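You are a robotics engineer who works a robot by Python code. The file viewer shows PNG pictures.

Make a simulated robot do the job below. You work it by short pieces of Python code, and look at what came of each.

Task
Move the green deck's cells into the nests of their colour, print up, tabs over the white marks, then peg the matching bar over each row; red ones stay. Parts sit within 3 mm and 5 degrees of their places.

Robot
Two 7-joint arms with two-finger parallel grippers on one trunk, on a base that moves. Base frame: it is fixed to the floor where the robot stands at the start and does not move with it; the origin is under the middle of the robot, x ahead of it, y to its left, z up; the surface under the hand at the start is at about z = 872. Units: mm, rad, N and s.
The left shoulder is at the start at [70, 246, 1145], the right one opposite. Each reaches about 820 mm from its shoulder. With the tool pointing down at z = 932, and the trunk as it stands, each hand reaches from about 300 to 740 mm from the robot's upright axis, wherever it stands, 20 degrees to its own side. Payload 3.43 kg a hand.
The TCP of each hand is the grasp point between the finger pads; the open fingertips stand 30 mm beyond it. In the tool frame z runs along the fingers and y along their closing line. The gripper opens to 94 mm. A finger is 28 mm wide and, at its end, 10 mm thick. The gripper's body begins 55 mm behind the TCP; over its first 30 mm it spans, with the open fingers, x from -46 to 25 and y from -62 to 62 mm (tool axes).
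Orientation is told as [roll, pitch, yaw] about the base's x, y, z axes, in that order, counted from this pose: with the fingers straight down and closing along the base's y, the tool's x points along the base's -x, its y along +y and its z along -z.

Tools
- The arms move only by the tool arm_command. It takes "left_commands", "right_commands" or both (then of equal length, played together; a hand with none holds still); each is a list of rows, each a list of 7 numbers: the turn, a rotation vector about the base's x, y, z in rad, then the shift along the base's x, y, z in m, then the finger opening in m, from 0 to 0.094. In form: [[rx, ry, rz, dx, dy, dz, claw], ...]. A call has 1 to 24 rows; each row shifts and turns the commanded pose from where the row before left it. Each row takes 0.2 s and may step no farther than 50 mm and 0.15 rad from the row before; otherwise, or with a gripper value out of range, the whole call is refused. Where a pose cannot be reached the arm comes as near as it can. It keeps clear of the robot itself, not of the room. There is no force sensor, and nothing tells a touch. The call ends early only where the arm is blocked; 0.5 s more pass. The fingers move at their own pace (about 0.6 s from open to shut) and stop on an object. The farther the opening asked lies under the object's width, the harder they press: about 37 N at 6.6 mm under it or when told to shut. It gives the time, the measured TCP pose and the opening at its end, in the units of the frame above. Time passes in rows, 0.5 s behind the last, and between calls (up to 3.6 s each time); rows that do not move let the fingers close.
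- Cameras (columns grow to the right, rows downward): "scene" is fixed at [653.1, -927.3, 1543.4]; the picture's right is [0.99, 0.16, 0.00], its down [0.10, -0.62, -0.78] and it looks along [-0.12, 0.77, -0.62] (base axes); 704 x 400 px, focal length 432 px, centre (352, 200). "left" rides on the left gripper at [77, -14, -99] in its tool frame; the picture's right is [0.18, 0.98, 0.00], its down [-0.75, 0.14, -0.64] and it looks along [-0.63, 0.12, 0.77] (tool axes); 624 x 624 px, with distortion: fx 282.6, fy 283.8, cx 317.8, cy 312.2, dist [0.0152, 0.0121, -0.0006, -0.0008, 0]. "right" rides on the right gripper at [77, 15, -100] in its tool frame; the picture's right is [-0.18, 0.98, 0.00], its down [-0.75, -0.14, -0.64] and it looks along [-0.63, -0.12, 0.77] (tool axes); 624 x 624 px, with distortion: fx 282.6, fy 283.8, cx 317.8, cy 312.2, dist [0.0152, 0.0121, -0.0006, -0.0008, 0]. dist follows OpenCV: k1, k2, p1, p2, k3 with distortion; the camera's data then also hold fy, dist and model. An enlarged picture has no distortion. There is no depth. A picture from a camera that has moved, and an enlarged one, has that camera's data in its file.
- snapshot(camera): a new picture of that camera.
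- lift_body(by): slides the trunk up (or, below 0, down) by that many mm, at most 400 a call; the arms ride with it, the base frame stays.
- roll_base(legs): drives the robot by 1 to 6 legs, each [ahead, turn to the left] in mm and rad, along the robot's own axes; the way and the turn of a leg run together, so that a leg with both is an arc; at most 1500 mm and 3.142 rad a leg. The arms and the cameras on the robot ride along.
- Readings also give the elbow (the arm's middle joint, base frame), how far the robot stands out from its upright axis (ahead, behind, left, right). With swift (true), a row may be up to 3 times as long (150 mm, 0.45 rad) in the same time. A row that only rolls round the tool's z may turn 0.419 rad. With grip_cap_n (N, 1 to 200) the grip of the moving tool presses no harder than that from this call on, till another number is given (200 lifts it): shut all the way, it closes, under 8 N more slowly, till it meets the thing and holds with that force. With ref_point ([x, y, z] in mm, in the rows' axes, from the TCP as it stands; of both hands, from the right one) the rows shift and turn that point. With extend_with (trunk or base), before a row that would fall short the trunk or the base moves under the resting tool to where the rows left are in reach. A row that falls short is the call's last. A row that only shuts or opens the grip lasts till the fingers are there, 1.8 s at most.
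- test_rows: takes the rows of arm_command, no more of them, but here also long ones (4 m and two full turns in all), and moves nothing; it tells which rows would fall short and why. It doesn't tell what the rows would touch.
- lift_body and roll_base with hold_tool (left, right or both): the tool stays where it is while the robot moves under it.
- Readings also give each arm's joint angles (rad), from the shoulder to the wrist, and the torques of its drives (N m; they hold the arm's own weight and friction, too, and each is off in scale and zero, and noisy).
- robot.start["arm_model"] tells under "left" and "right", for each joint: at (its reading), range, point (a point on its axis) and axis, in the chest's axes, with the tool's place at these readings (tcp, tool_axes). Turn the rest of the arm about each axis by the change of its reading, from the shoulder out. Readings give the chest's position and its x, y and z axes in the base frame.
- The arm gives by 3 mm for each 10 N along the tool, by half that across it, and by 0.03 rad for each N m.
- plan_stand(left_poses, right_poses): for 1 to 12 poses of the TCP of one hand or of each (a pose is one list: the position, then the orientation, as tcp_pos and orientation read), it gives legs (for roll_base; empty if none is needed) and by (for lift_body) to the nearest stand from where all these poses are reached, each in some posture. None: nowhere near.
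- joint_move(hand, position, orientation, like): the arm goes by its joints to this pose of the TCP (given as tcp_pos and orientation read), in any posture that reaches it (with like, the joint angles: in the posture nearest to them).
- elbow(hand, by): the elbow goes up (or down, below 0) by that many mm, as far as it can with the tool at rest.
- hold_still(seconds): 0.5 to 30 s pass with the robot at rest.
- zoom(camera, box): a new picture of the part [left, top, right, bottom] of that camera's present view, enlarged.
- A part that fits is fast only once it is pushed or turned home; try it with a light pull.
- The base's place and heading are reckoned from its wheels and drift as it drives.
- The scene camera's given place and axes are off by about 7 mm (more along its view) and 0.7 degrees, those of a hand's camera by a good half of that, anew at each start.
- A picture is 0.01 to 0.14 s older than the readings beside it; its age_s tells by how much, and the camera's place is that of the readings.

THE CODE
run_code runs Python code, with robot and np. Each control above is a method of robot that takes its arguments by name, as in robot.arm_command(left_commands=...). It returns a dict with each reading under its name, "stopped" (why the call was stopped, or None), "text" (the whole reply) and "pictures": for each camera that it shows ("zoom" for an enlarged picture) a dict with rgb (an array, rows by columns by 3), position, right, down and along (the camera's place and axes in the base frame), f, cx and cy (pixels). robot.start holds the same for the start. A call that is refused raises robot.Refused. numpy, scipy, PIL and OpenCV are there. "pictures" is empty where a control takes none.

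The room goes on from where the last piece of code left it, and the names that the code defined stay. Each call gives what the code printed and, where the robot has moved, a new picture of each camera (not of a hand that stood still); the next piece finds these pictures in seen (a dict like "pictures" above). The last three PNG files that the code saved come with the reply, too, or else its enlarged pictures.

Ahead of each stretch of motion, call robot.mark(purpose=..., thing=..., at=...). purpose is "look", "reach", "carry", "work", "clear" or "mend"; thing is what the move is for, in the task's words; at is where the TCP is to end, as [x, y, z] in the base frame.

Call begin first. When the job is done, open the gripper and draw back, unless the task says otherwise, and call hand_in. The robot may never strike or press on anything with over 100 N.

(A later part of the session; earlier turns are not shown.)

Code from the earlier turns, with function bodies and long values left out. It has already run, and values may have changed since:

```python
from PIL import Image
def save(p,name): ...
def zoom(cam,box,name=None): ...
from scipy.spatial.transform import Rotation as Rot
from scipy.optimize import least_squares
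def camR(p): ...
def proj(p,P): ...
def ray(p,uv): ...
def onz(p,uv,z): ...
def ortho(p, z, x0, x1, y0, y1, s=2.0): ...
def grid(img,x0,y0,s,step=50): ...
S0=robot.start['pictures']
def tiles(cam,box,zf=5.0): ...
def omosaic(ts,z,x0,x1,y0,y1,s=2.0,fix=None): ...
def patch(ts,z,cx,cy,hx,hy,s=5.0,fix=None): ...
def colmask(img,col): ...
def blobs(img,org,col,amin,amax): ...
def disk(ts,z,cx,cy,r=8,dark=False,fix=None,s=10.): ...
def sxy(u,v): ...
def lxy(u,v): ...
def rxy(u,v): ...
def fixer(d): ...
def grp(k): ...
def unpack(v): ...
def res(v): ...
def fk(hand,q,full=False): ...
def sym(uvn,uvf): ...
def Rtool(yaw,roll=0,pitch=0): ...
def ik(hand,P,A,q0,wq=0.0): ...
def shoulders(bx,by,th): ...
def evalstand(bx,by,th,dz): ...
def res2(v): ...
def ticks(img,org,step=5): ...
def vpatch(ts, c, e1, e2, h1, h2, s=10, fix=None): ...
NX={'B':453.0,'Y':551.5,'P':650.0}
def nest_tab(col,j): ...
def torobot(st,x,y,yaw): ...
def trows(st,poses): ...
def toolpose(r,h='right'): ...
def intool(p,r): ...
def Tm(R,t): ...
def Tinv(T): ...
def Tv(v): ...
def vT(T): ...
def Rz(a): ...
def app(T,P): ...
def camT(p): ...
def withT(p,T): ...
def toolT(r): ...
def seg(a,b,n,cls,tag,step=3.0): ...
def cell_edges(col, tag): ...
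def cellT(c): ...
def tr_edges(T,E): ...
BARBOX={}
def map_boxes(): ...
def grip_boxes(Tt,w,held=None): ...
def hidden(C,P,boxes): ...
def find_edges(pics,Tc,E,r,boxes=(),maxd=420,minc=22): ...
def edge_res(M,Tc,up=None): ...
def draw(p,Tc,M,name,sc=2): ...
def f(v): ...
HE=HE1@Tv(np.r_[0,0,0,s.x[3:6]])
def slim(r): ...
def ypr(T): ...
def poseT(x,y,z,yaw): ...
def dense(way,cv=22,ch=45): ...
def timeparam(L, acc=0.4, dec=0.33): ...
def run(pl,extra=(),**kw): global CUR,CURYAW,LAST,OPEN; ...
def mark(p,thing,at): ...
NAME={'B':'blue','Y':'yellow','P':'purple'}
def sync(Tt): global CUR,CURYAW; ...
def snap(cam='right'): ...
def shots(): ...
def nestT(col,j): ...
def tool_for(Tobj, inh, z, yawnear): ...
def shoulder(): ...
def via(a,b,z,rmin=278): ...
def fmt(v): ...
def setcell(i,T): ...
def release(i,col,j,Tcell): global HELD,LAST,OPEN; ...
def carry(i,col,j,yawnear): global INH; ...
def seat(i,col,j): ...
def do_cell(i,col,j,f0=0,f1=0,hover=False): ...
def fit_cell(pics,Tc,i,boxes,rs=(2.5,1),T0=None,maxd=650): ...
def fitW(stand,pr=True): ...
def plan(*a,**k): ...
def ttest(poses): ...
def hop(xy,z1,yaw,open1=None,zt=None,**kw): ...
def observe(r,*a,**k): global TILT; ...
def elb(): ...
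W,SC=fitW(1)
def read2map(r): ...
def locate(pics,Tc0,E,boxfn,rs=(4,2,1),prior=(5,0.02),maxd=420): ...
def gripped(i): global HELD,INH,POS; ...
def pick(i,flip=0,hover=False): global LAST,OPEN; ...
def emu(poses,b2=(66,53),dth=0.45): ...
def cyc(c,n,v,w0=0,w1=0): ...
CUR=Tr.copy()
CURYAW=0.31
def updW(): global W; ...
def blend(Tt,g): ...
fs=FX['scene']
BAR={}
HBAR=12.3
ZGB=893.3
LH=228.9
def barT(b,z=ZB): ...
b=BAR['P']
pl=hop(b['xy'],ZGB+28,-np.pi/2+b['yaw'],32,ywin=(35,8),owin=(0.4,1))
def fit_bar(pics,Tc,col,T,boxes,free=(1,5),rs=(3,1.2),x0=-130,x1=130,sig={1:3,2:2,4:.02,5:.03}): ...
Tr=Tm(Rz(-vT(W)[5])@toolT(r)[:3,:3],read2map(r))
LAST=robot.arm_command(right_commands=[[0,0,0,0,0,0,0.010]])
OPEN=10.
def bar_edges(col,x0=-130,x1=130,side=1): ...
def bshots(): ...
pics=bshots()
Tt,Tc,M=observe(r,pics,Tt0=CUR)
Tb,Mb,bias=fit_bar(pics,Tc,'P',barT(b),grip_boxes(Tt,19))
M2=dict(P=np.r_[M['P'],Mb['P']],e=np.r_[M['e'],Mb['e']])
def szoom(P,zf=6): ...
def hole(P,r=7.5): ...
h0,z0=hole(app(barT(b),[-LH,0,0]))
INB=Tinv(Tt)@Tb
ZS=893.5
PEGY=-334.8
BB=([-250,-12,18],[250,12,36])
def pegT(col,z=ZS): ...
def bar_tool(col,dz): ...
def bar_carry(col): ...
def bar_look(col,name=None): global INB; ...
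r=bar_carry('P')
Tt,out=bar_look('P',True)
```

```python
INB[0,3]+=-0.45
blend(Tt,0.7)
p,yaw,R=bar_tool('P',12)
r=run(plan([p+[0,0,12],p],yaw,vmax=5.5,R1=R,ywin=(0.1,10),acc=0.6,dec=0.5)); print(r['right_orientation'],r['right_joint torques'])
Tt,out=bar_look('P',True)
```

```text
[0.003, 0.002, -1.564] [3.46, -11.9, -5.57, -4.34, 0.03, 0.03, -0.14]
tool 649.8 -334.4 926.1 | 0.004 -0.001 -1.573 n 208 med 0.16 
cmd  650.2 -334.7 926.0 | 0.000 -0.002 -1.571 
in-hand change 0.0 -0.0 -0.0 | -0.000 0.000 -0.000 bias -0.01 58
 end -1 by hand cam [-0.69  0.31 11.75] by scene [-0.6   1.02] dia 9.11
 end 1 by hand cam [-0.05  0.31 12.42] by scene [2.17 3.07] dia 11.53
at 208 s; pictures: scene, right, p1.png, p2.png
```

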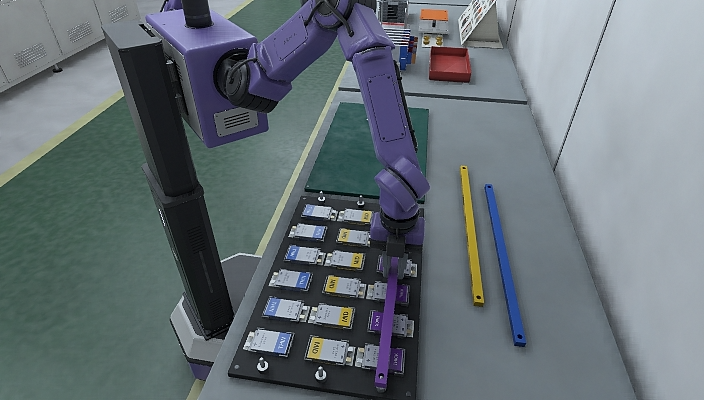

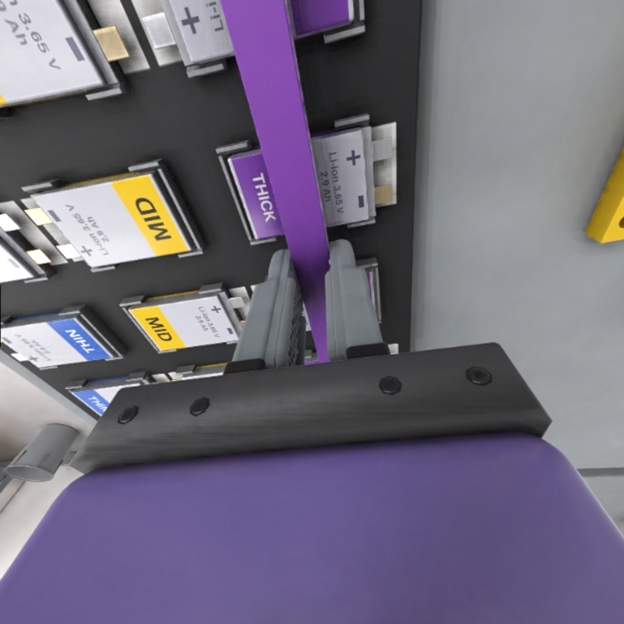

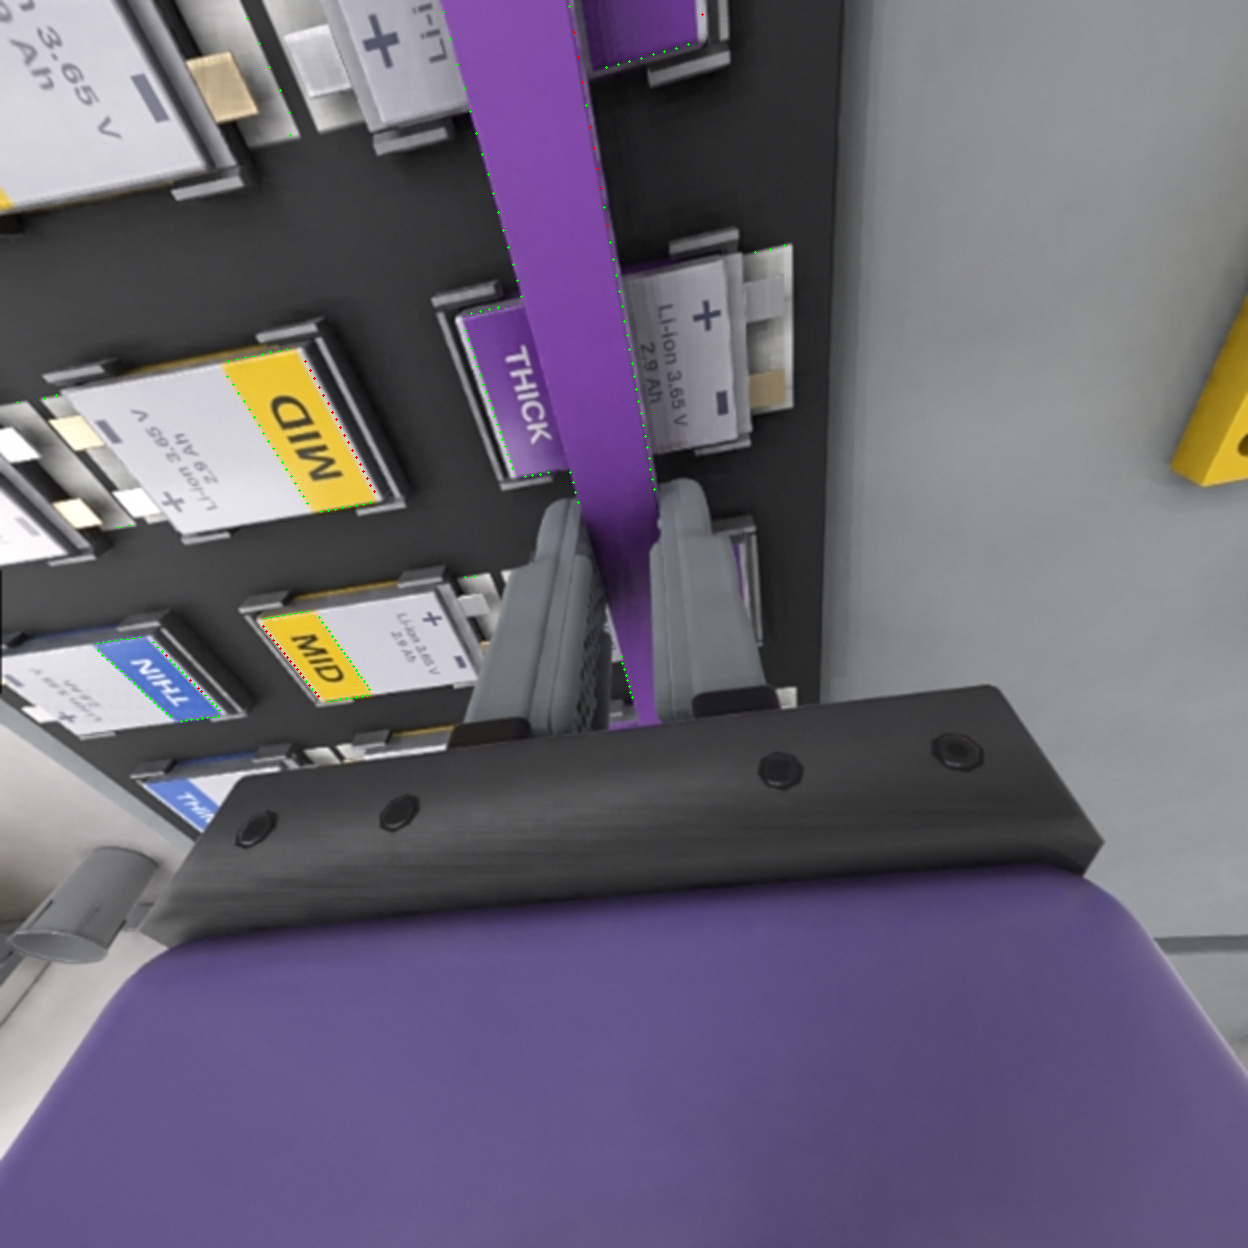

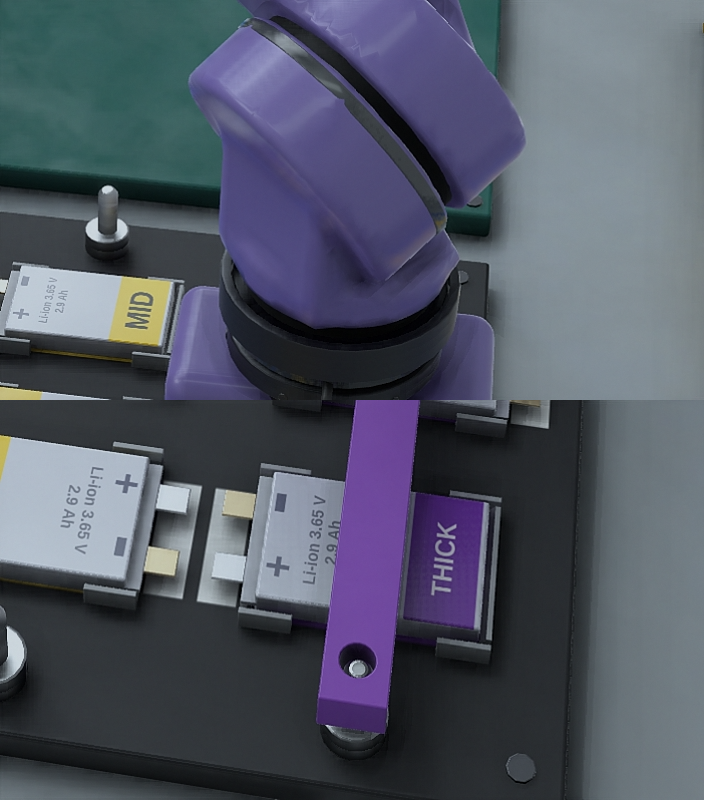

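```python
blend(Tt,0.4)
p,yaw,R=bar_tool('P',-2.5)
mark('work','purple bar',p)
r=run(plan([p],yaw,vmax=7,R1=R,acc=0.6,dec=0.4)); print(r['right_orientation'],r['right_joint torques'])
Tt,out=bar_look('P',True)
```

```text
[0.003, -0.002, -1.565] [2.94, -9.1, -4.83, -3.14, 0.03, -0.15, -0.05]
tool 649.8 -334.8 914.6 | 0.005 -0.004 -1.570 n 206 med 0.14 
cmd  650.2 -334.7 911.5 | 0.000 -0.002 -1.571 
in-hand change 0.0 -0.0 -0.0 | -0.000 -0.000 0.000 bias -0.04 59
 end -1 by hand cam [-0.1  -0.17  1.09] by scene [ 1.22 -1.14] dia 11.18
 end 1 by hand cam [-0.5  -0.17  0.12] by scene [0.22 2.43] dia 12.9
at 209 s; pictures: scene, right, p1.png, p2.png
```

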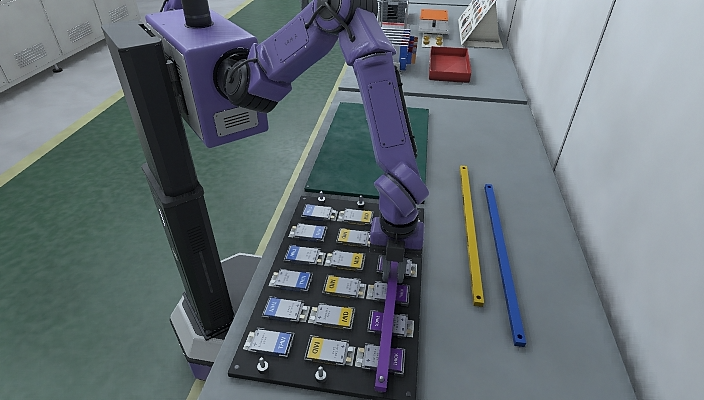

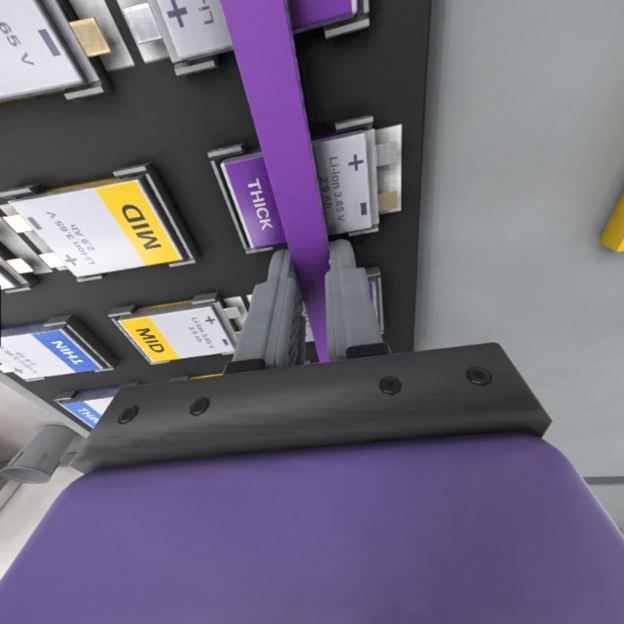

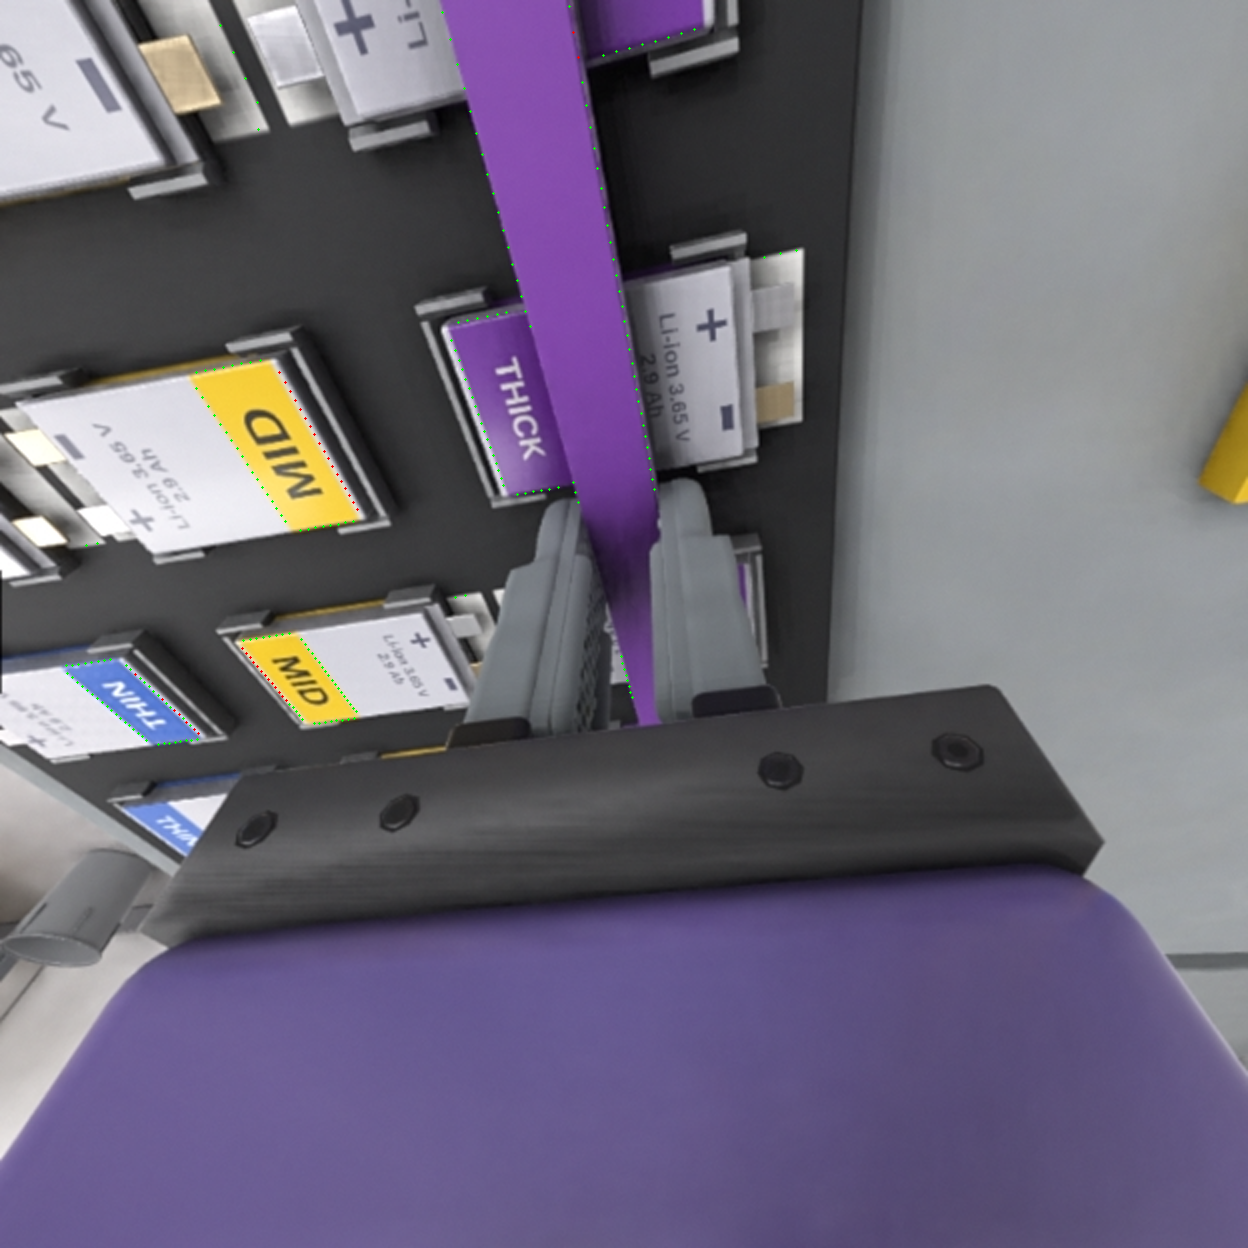

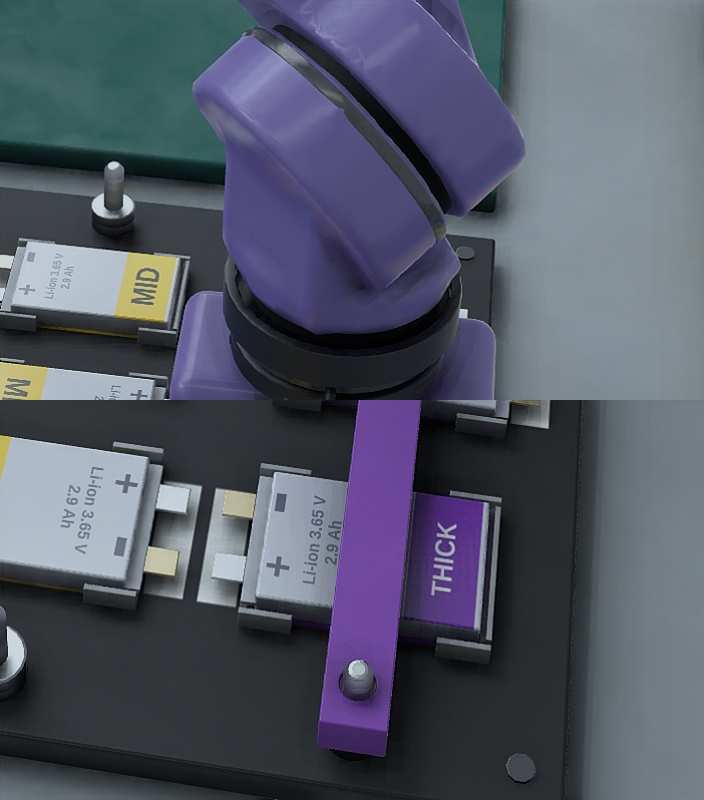

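```python
z_seat=Tt[2,3]; tq0=LAST['right_joint torques']
p=CUR[:3,3].copy(); p[2]=z_seat+2.5
mark('work','purple bar',p)
r=run(plan([p],CURYAW,vmax=7,R1=CUR[:3,:3],acc=0.6,dec=0.4)); print(r['right_orientation'],r['right_joint torques'],tq0)
Tt,out=bar_look('P')
Image.fromarray(out[0][2]['rgb']).save('p2.png')
```

```text
[0.001, 0.002, -1.565] [3.31, -11.85, -5.74, -4.25, 0.03, -0.05, -0.08] [2.94, -9.1, -4.83, -3.14, 0.03, -0.15, -0.05]
tool 649.7 -335.3 916.7 | 0.003 -0.000 -1.573 n 205 med 0.14 
cmd  650.2 -334.7 917.1 | 0.000 -0.002 -1.571 
in-hand change -0.0 -0.0 -0.0 | -0.000 0.000 0.000 bias -0.04 60
 end -1 by hand cam [-0.74 -0.57  2.36] by scene [ 0.62 -1.18] dia 10.74
 end 1 by hand cam [-0.17 -0.57  3.05] by scene [0.41 2.2 ] dia 12.57
at 210 s; pictures: scene, p2.png
```

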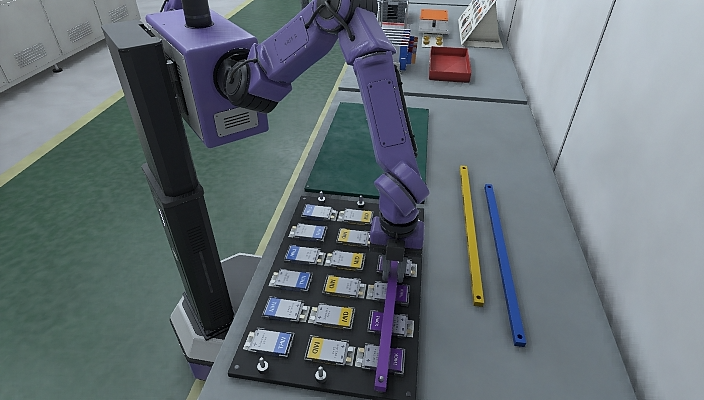

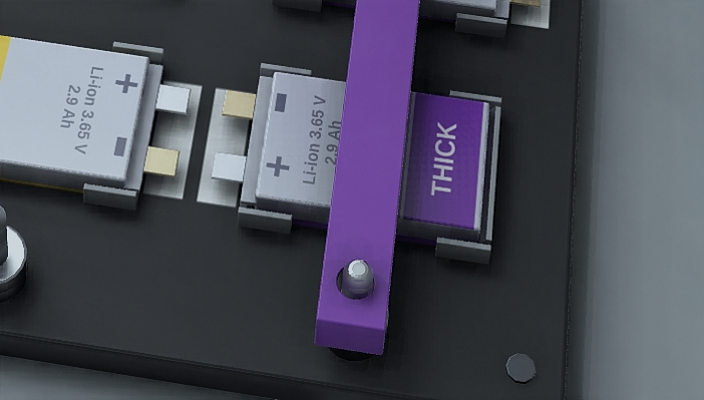

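```python
p=CUR[:3,3].copy(); p[2]=z_seat-5.5
mark('work','purple bar',[p[0],p[1],z_seat])
r=run(plan([p],CURYAW,vmax=5,R1=CUR[:3,:3],acc=0.6,dec=0.4)); print(r['right_orientation'],r['right_joint torques'])
Tt,out=bar_look('P')
zz_=szoom([650,-575,886]); 
Image.fromarray(ticks(vpatch([zz_],[650,-575.7,886],[1,0,0],[0,0,1],20,20,16,fs),(-906,630,16))).save('p2.png')
```

```text
[0.003, -0.003, -1.567] [2.69, -6.85, -2.89, -2.23, 0.08, -0.08, -0.14]
tool 649.6 -334.2 914.4 | 0.004 -0.005 -1.572 n 201 med 0.15 
cmd  650.2 -334.7 909.1 | 0.000 -0.002 -1.571 
in-hand change 0.0 -0.0 0.0 | 0.000 0.000 0.000 bias -0.04 61
 end -1 by hand cam [-0.72  0.43  1.05] by scene [ 0.95 -1.08] dia 11.59
 end 1 by hand cam [-0.43  0.43 -0.29] by scene [-1.22 -2.51] dia 12.35
at 211 s; pictures: scene, p2.png
```

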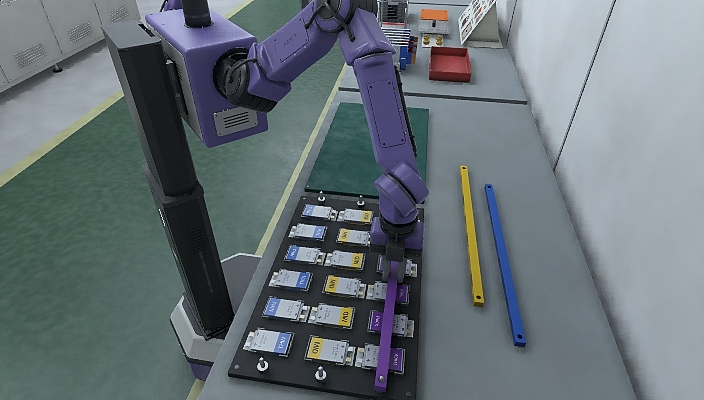

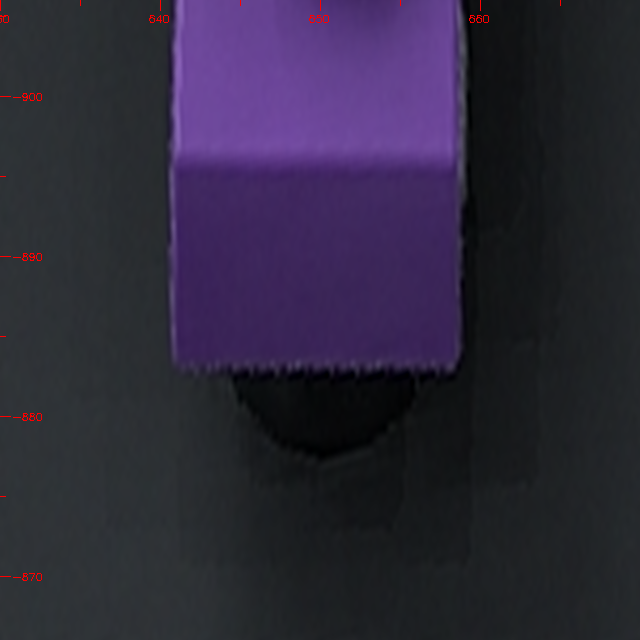

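```python
def bar_release(col,zs):
    p=CUR[:3,3].copy(); p[2]=zs
    mark('clear',NAME[col]+' bar',p)
    run(plan([p],CURYAW,vmax=7,R1=CUR[:3,:3],acc=0.6,dec=0.6),extra=[[0,0,0,0,0,0,0.032]])
    BARBOX[col]=(pegT(col),[-241,-9.5,-12],[241,9.5,0.5])
def bar_reach(col):
    b=BAR[col]; mark('reach',NAME[col]+' bar',[*b['xy'],ZGB])
    r=run(hop(b['xy'],ZGB+26,-np.pi/2+b['yaw'],32))
    pics=bshots(); Tr=Tm(Rz(-vT(W)[5]-0.004)@toolT(r)[:3,:3],read2map(r)); Tc=Tr@HE
    Tb,Mb,bias=fit_bar(pics,Tc,col,barT(b),grip_boxes(Tr,32),rs=(5,2,1.2))
    print('read',fmt(ypr(Tr)),'\ncmd ',fmt(ypr(CUR)),'\nbar vs map',fmt(vT(Tinv(barT(b))@Tb)),'bias',round(bias,2),len(Mb['e']),round(np.median(abs(Mb['e'])),2),'in tool',(Tinv(Tr)@Tb)[:3,3].round(1))
    draw(pics[0],Tc,Mb,'p1.png'); return Tr,Tb,pics
bar_release('P',z_seat-0.2)
Tr,Tb,pics=bar_reach('Y')
ims=[szoom([650,y,895])['rgb'] for y in (-106,-563)]; Image.fromarray(np.vstack(ims)).save('p2.png')
```

```text
read 813.9 -122.9 919.8 | -0.004 0.008 -1.551 
cmd  815.6 -121.1 919.3 | 0.000 0.000 -1.551 
bar vs map 0.0 1.3 0.0 | 0.000 0.000 -0.001 bias -0.06 118 0.06 in tool [ 1.3  0.7 47.2]
at 214 s; pictures: scene, right, p1.png, p2.png
```

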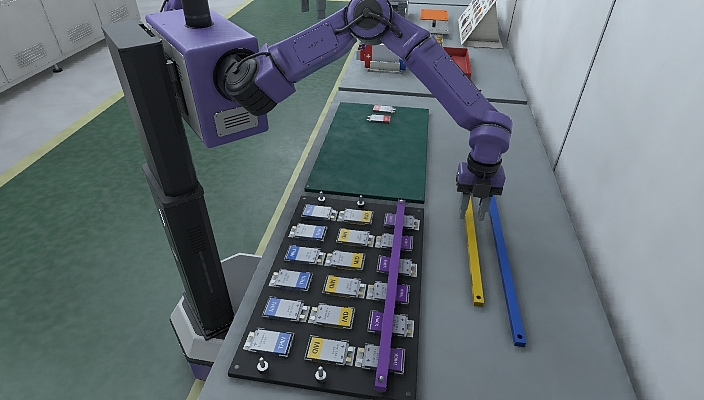

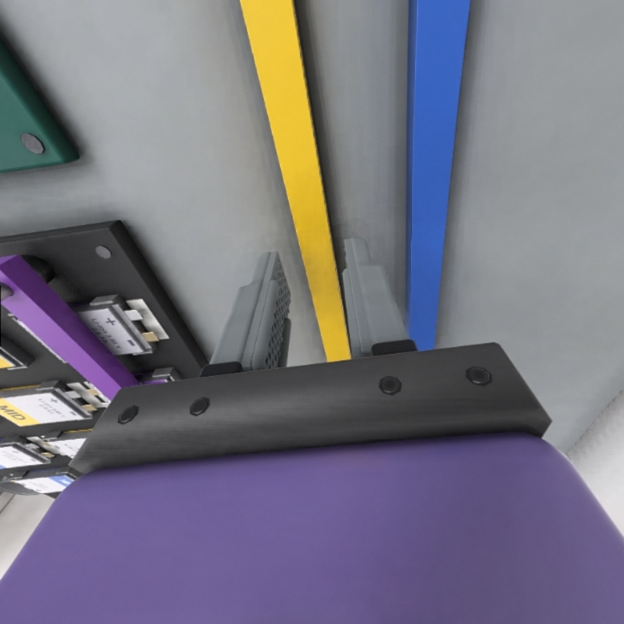

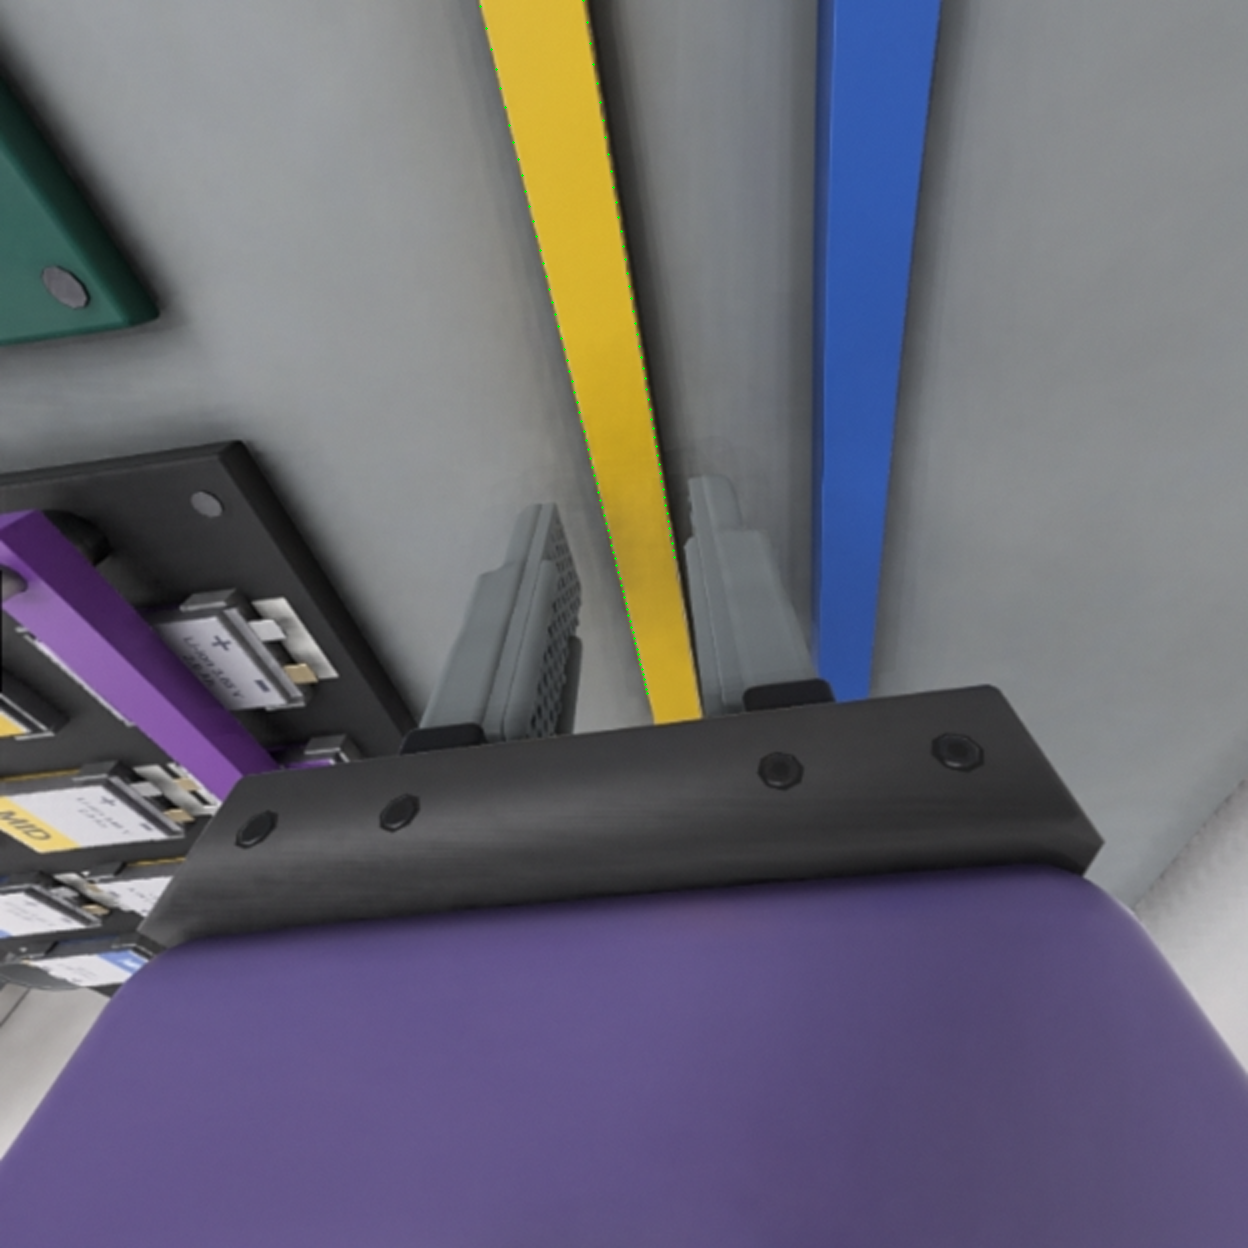

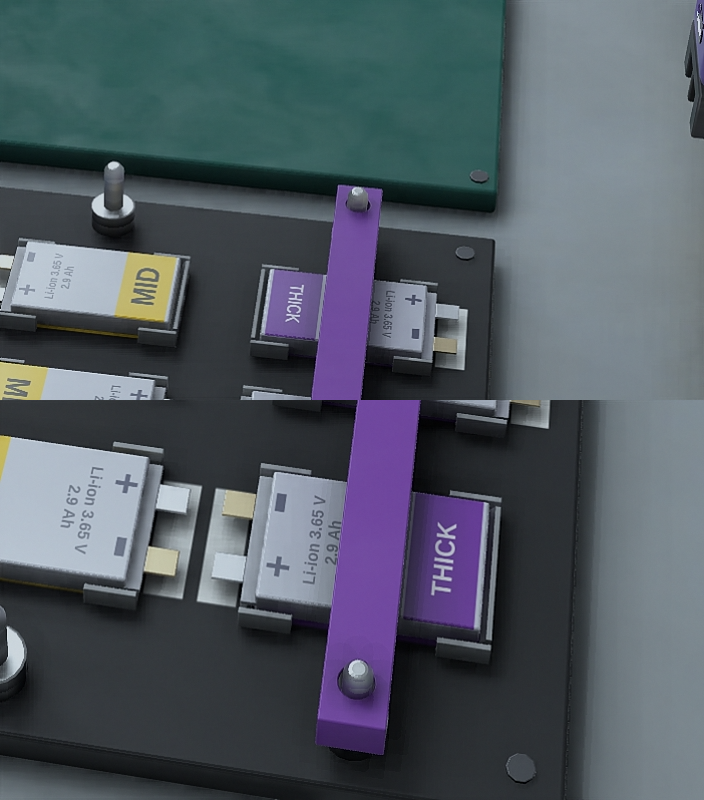

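```python
def bar_grip(col,Tr,Tb):
    global LAST,OPEN,INB
    b=BAR[col]
    Tt=barT(b)@Tinv(Tb)@Tr; Tt[1,3]+=0.8; blend(Tt,0.5)
    r=run(plan([[*b['xy'],ZGB+12],[*b['xy'],ZGB]],-np.pi/2+b['yaw'],32,vmax=18))
    LAST=robot.arm_command(right_commands=[[0,0,0,0,0,0,0.010]]); OPEN=10.; r=LAST
    print(r['stopped'],r['right_gripper_width'],read2map(r).round(1),r['right_orientation']); assert 16<r['right_gripper_width']<19
    pics=bshots(); Tr=Tm(Rz(-vT(W)[5]-0.004)@toolT(r)[:3,:3],read2map(r)); Tr[:3,3]=0.5*(Tr[:3,3]+[0,0.8,-0.5])+0.5*CUR[:3,3]
    Tb,Mb,bias=fit_bar(pics,Tr@HE,col,barT(b),grip_boxes(Tr,19),rs=(4,2,1.2)); INB=Tinv(Tr)@Tb
    print('bias',round(bias,2),len(Mb['e']),round(np.median(abs(Mb['e'])),2)); print(INB.round(4))
    h0,_=hole(app(barT(b),[-LH,0,0])); print('near hole moved',(h0[:2]-app(barT(b),[-LH,0,0])[:2]).round(2))
    blend(barT(b)@Tinv(Tb)@Tr,0.3); del BARBOX[col]
    assert abs(INB[1,3]+0.12)<0.5 and abs(INB[1,0])<0.004
bar_grip('Y',Tr,Tb)
r=bar_carry('Y'); print(r['right_gripper_width'],r['right_orientation']); elb()
Tt,out=bar_look('Y',True)
```

```text
None 17.5 [ 814.9 -121.1  893.2] [-0.003, -0.002, -1.541]
bias -0.05 70 0.05
[[ 1.      0.0014 -0.002  -0.4013]
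 [ 0.0014 -1.     -0.003  -0.1521]
 [-0.002   0.003  -1.     20.417 ]
 [ 0.      0.      0.      1.    ]]
near hole moved [-0.17 -0.06]
17.5 [-0.001, 0.002, -1.557]
  elbow [483.8, -104.1, 1370.2] [2.714, 0.45, -1.567, 2.108, 0.904, -0.822, 0.419]
tool 551.9 -333.5 942.6 | -0.000 0.001 -1.565 n 310 med 0.16 
cmd  551.8 -334.4 941.9 | -0.000 -0.002 -1.569 
in-hand change -0.0 -0.3 -0.0 | 0.000 0.000 0.000 bias 0.29 68
 end -1 by hand cam [ 1.03  0.89 28.1 ] by scene [0.93 0.28] dia 9.53
 end 1 by hand cam [-0.81  0.88 29.34] by scene [-3.21  0.84] dia 12.67
at 220 s; pictures: scene, right, p1.png, p2.png
```

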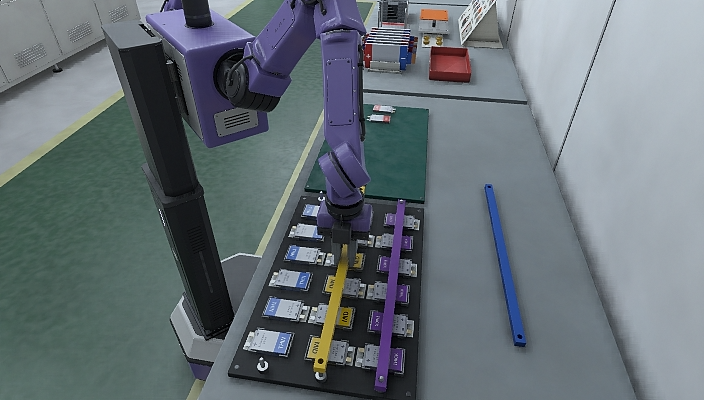

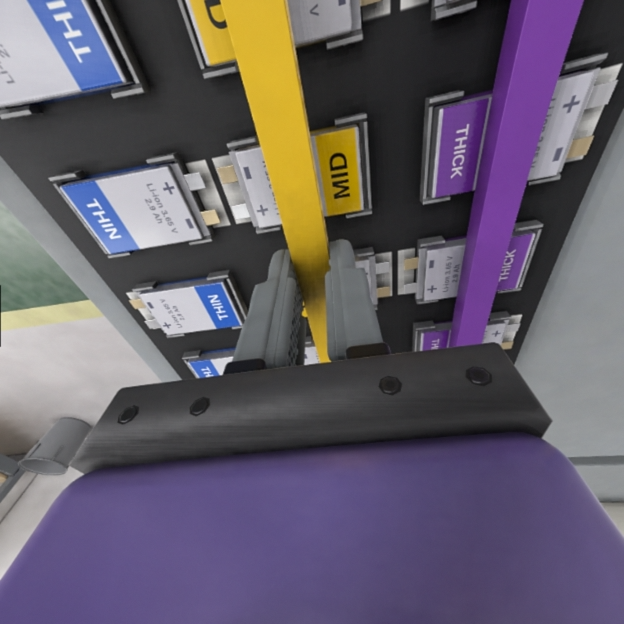

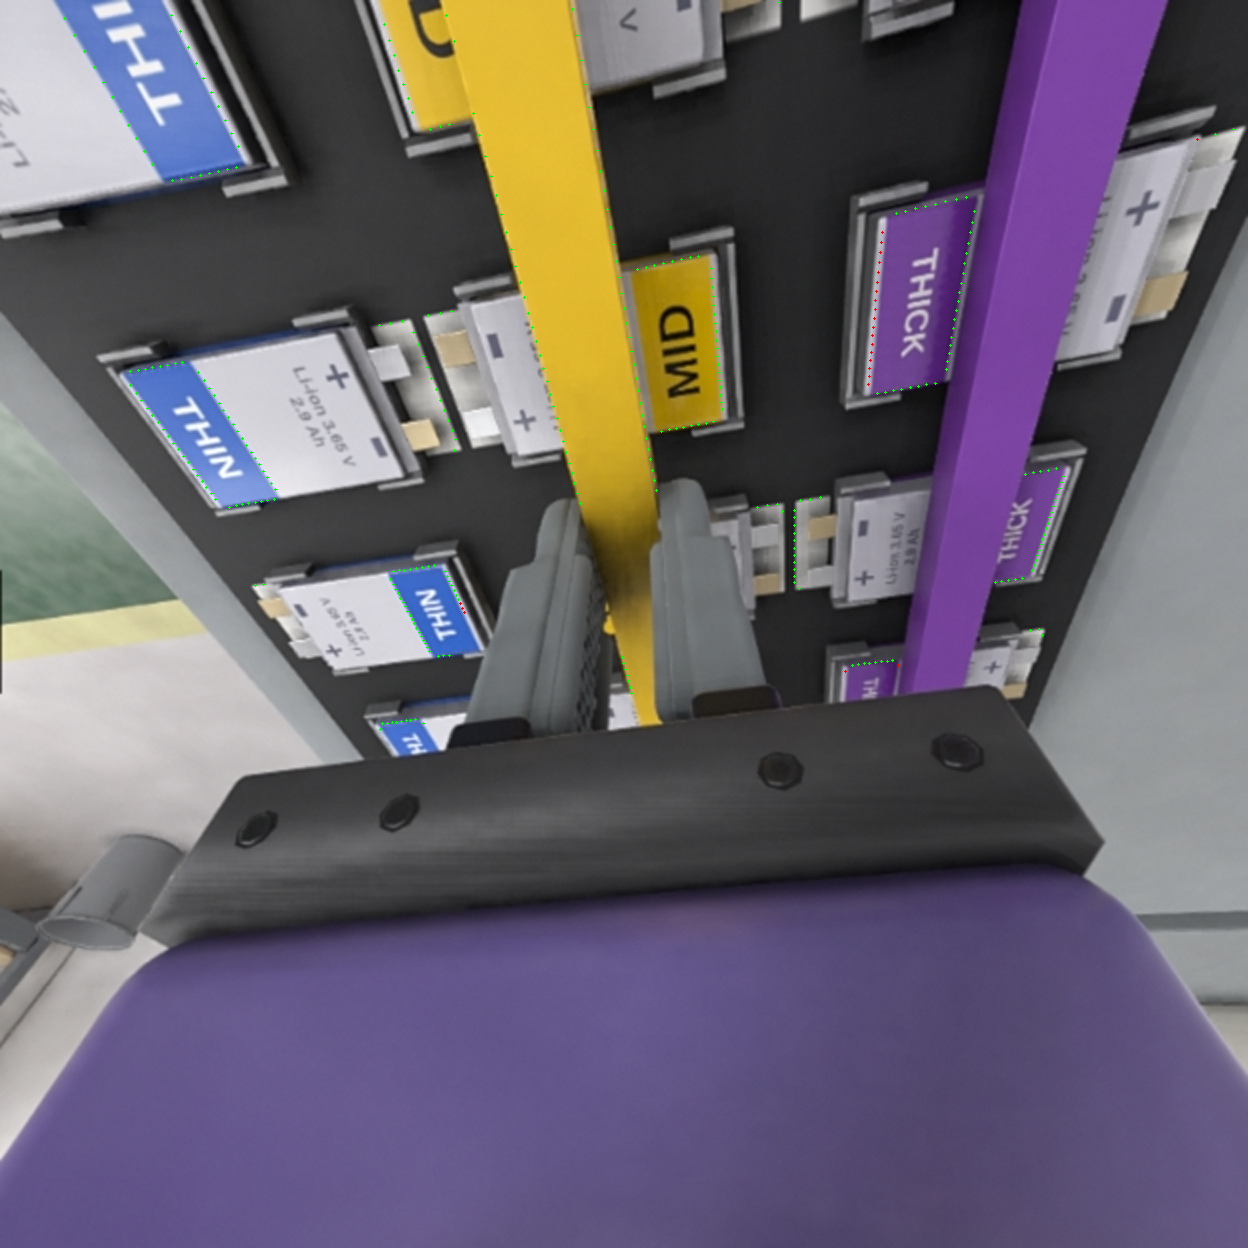

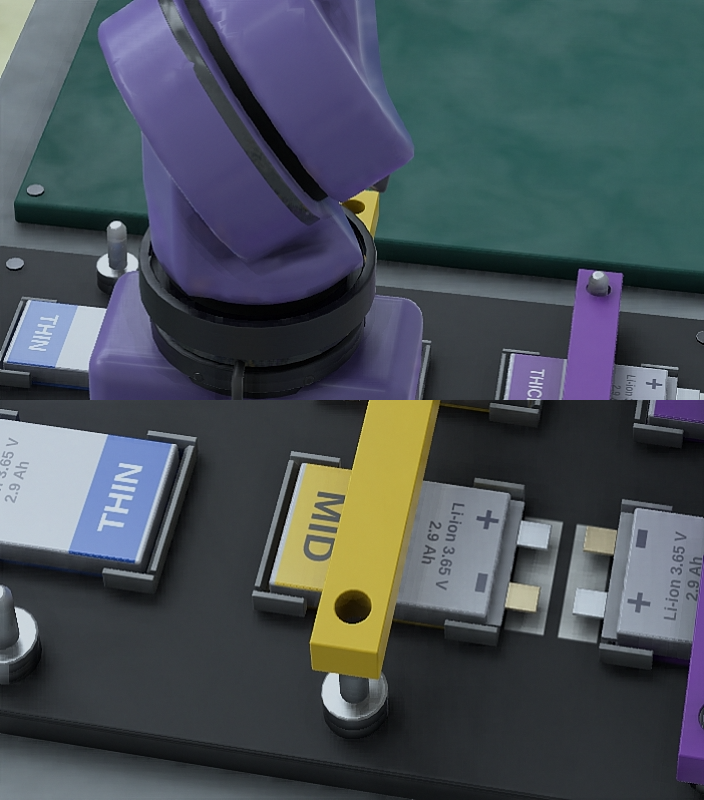

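```python
ZS=893.9
def blend2(Tt,g,gr):
    d=np.r_[Tt[:3,3]-CUR[:3,3],Rot.from_matrix(Tt[:3,:3]@CUR[:3,:3].T).as_rotvec()]
    sync(Tm(Rot.from_rotvec(d[3:]*gr).as_matrix()@CUR[:3,:3],CUR[:3,3]+d[:3]*g))
def bar_seat(col):
    p,yaw,R=bar_tool(col,-2.0)
    r=run(plan([p+[0,0,25],p],yaw,vmax=5.5,R1=R,ywin=(0.1,24),acc=0.6,dec=0.45)) if False else None
    pl1=plan([p+[0,0,25.5]],yaw,vmax=5.5,R1=R,ywin=(0.01,0.01),acc=1.3,dec=1.7)
    rows=[[0,0,0,0,0,-d/1000,OPEN/1000] for d in (3.5,4,4.5,5,4.5,3,1)]
    r=run(pl1,extra=rows); CUR[2,3]-=25.5
    print(r['right_orientation'],r['right_joint torques'])
INB[0,3]+=-0.3
blend2(Tt,0.7,0.7)
bar_seat('Y')
Tt,out=bar_look('Y',True)
```

```text
[0.001, -0.001, -1.566] [1.26, -8.05, -3.97, -2.84, 0.06, 0.0, -0.1]
tool 551.4 -334.0 914.8 | 0.002 -0.003 -1.572 n 268 med 0.14 
cmd  551.8 -334.1 912.3 | -0.000 -0.002 -1.569 
in-hand change -0.0 -0.2 0.0 | 0.000 -0.000 0.003 bias 0.07 68
 end -1 by hand cam [-0.74  0.02  1.1 ] by scene [ 0.53 -0.79] dia 10.87
 end 1 by hand cam [0.22 0.02 0.69] by scene [ 3.3  -1.19] dia 11.74
at 222 s; pictures: scene, right, p1.png, p2.png
```

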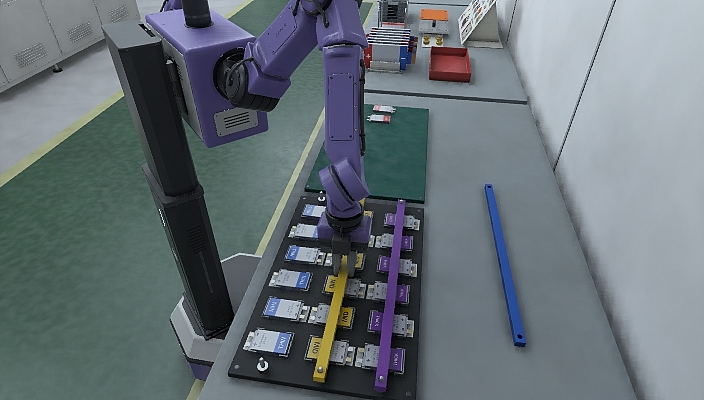

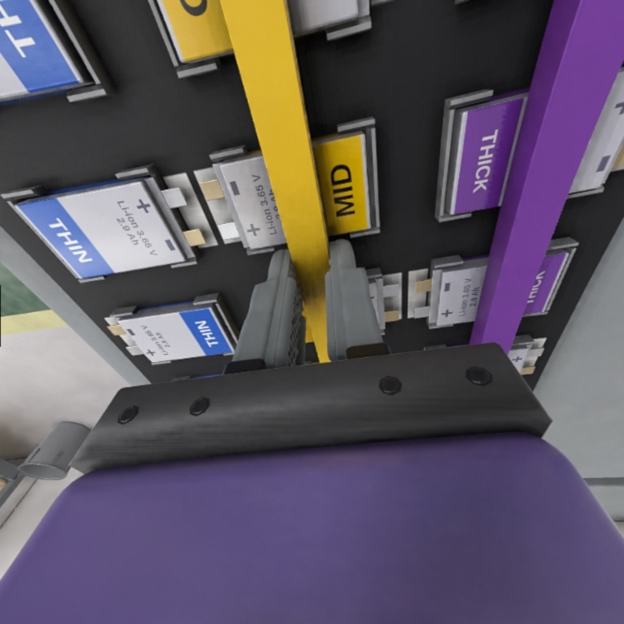

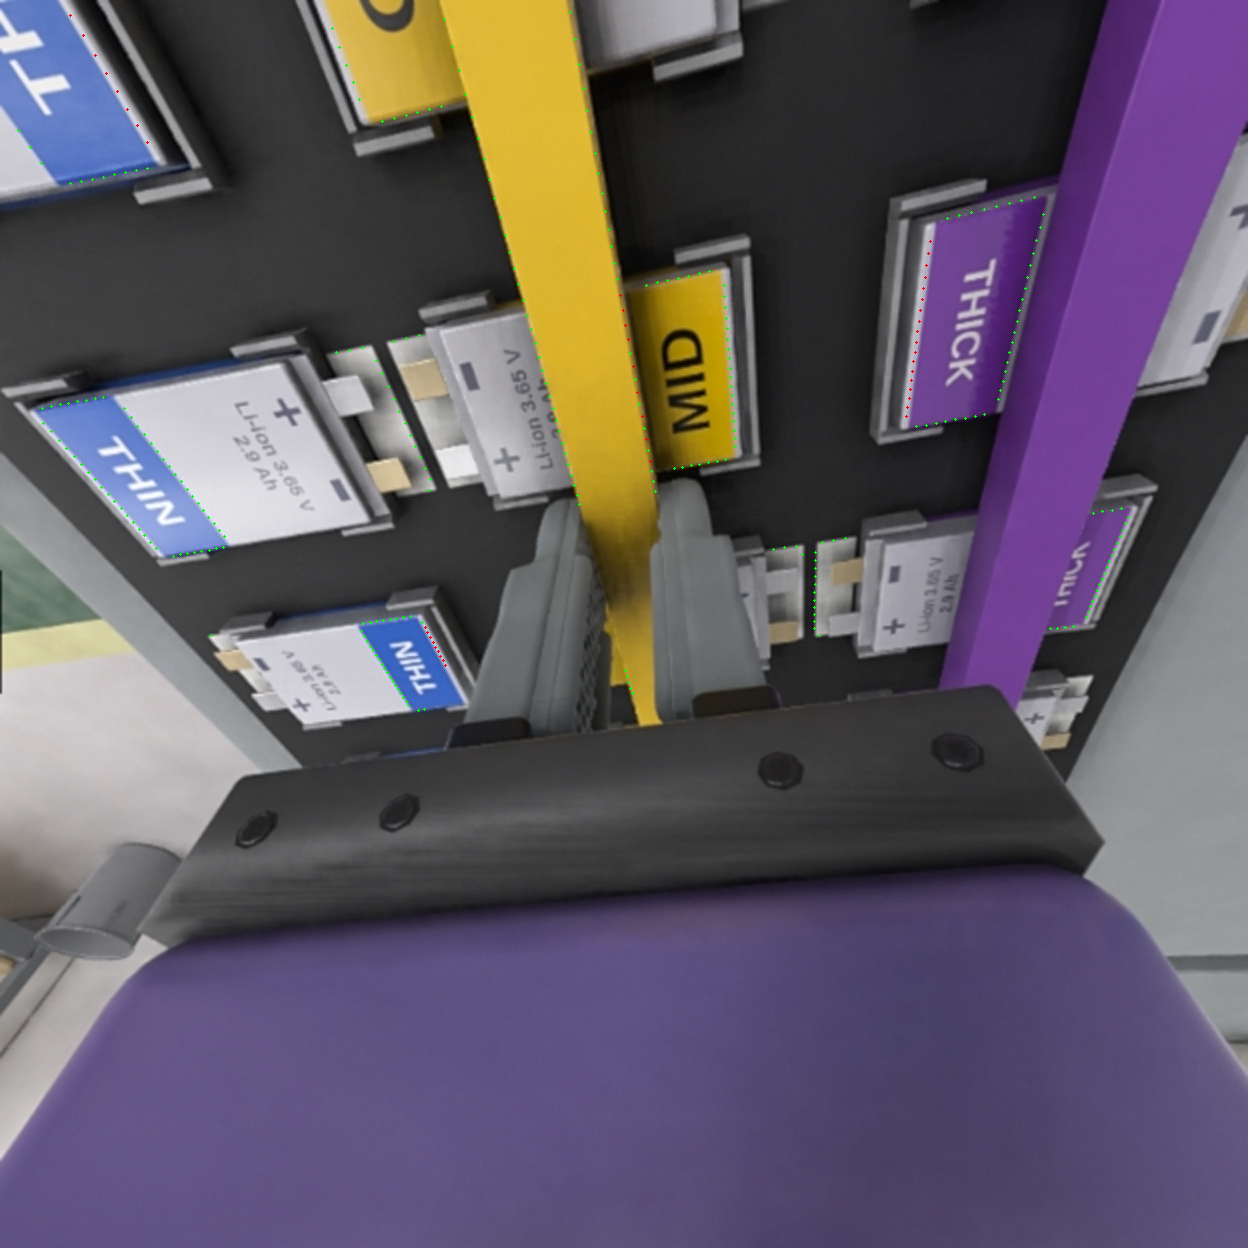

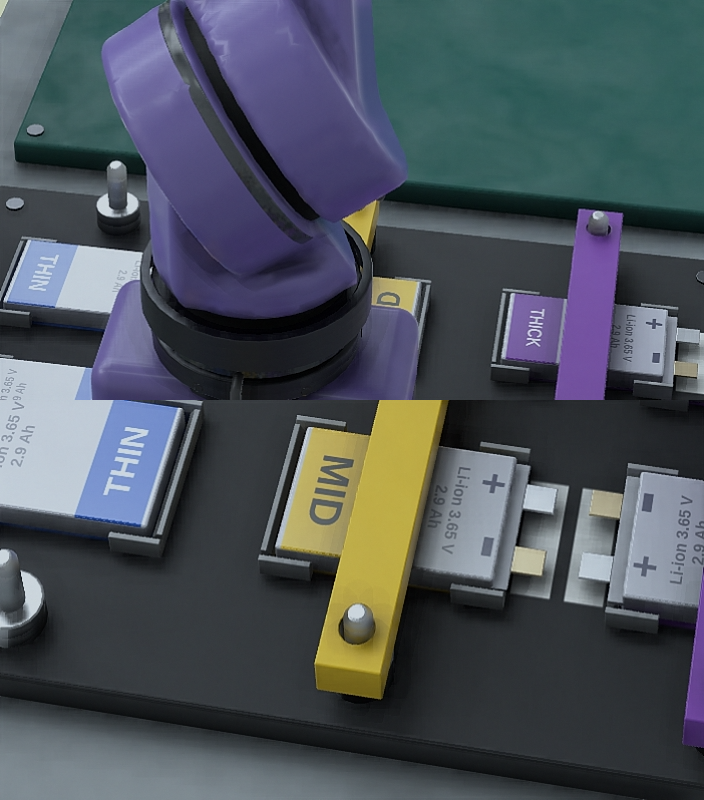

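```python
zs=Tt[2,3]
print(ttest([(551,-335,965,-1.57),(880,-200,965,-1.54),(880,-200,893,-1.54),(880,-200,972,-1.54),(453,-335,972,-1.57),(453,-335,910,-1.57),(453,-335,1020,-1.57)]))
bar_release('Y',zs-0.3)
Tr,Tb,pics=bar_reach('B'); elb()
ims=[szoom([551,y,895])['rgb'] for y in (-106,-563)]; Image.fromarray(np.vstack(ims)).save('p2.png')
```

```text
every row is in reach
read 879.6 -199.3 920.0 | -0.004 -0.003 -1.538 
cmd  879.9 -199.9 919.3 | 0.000 0.000 -1.540 
bar vs map 0.0 1.4 0.0 | 0.000 0.000 0.003 bias 0.06 129 0.05 in tool [-0.4 -0.9 47.4]
  elbow [584.5, -80.9, 1217.8] [2.019, 0.702, -0.852, 0.864, 0.953, -1.377, 1.499]
at 225 s; pictures: scene, right, p1.png, p2.png
```

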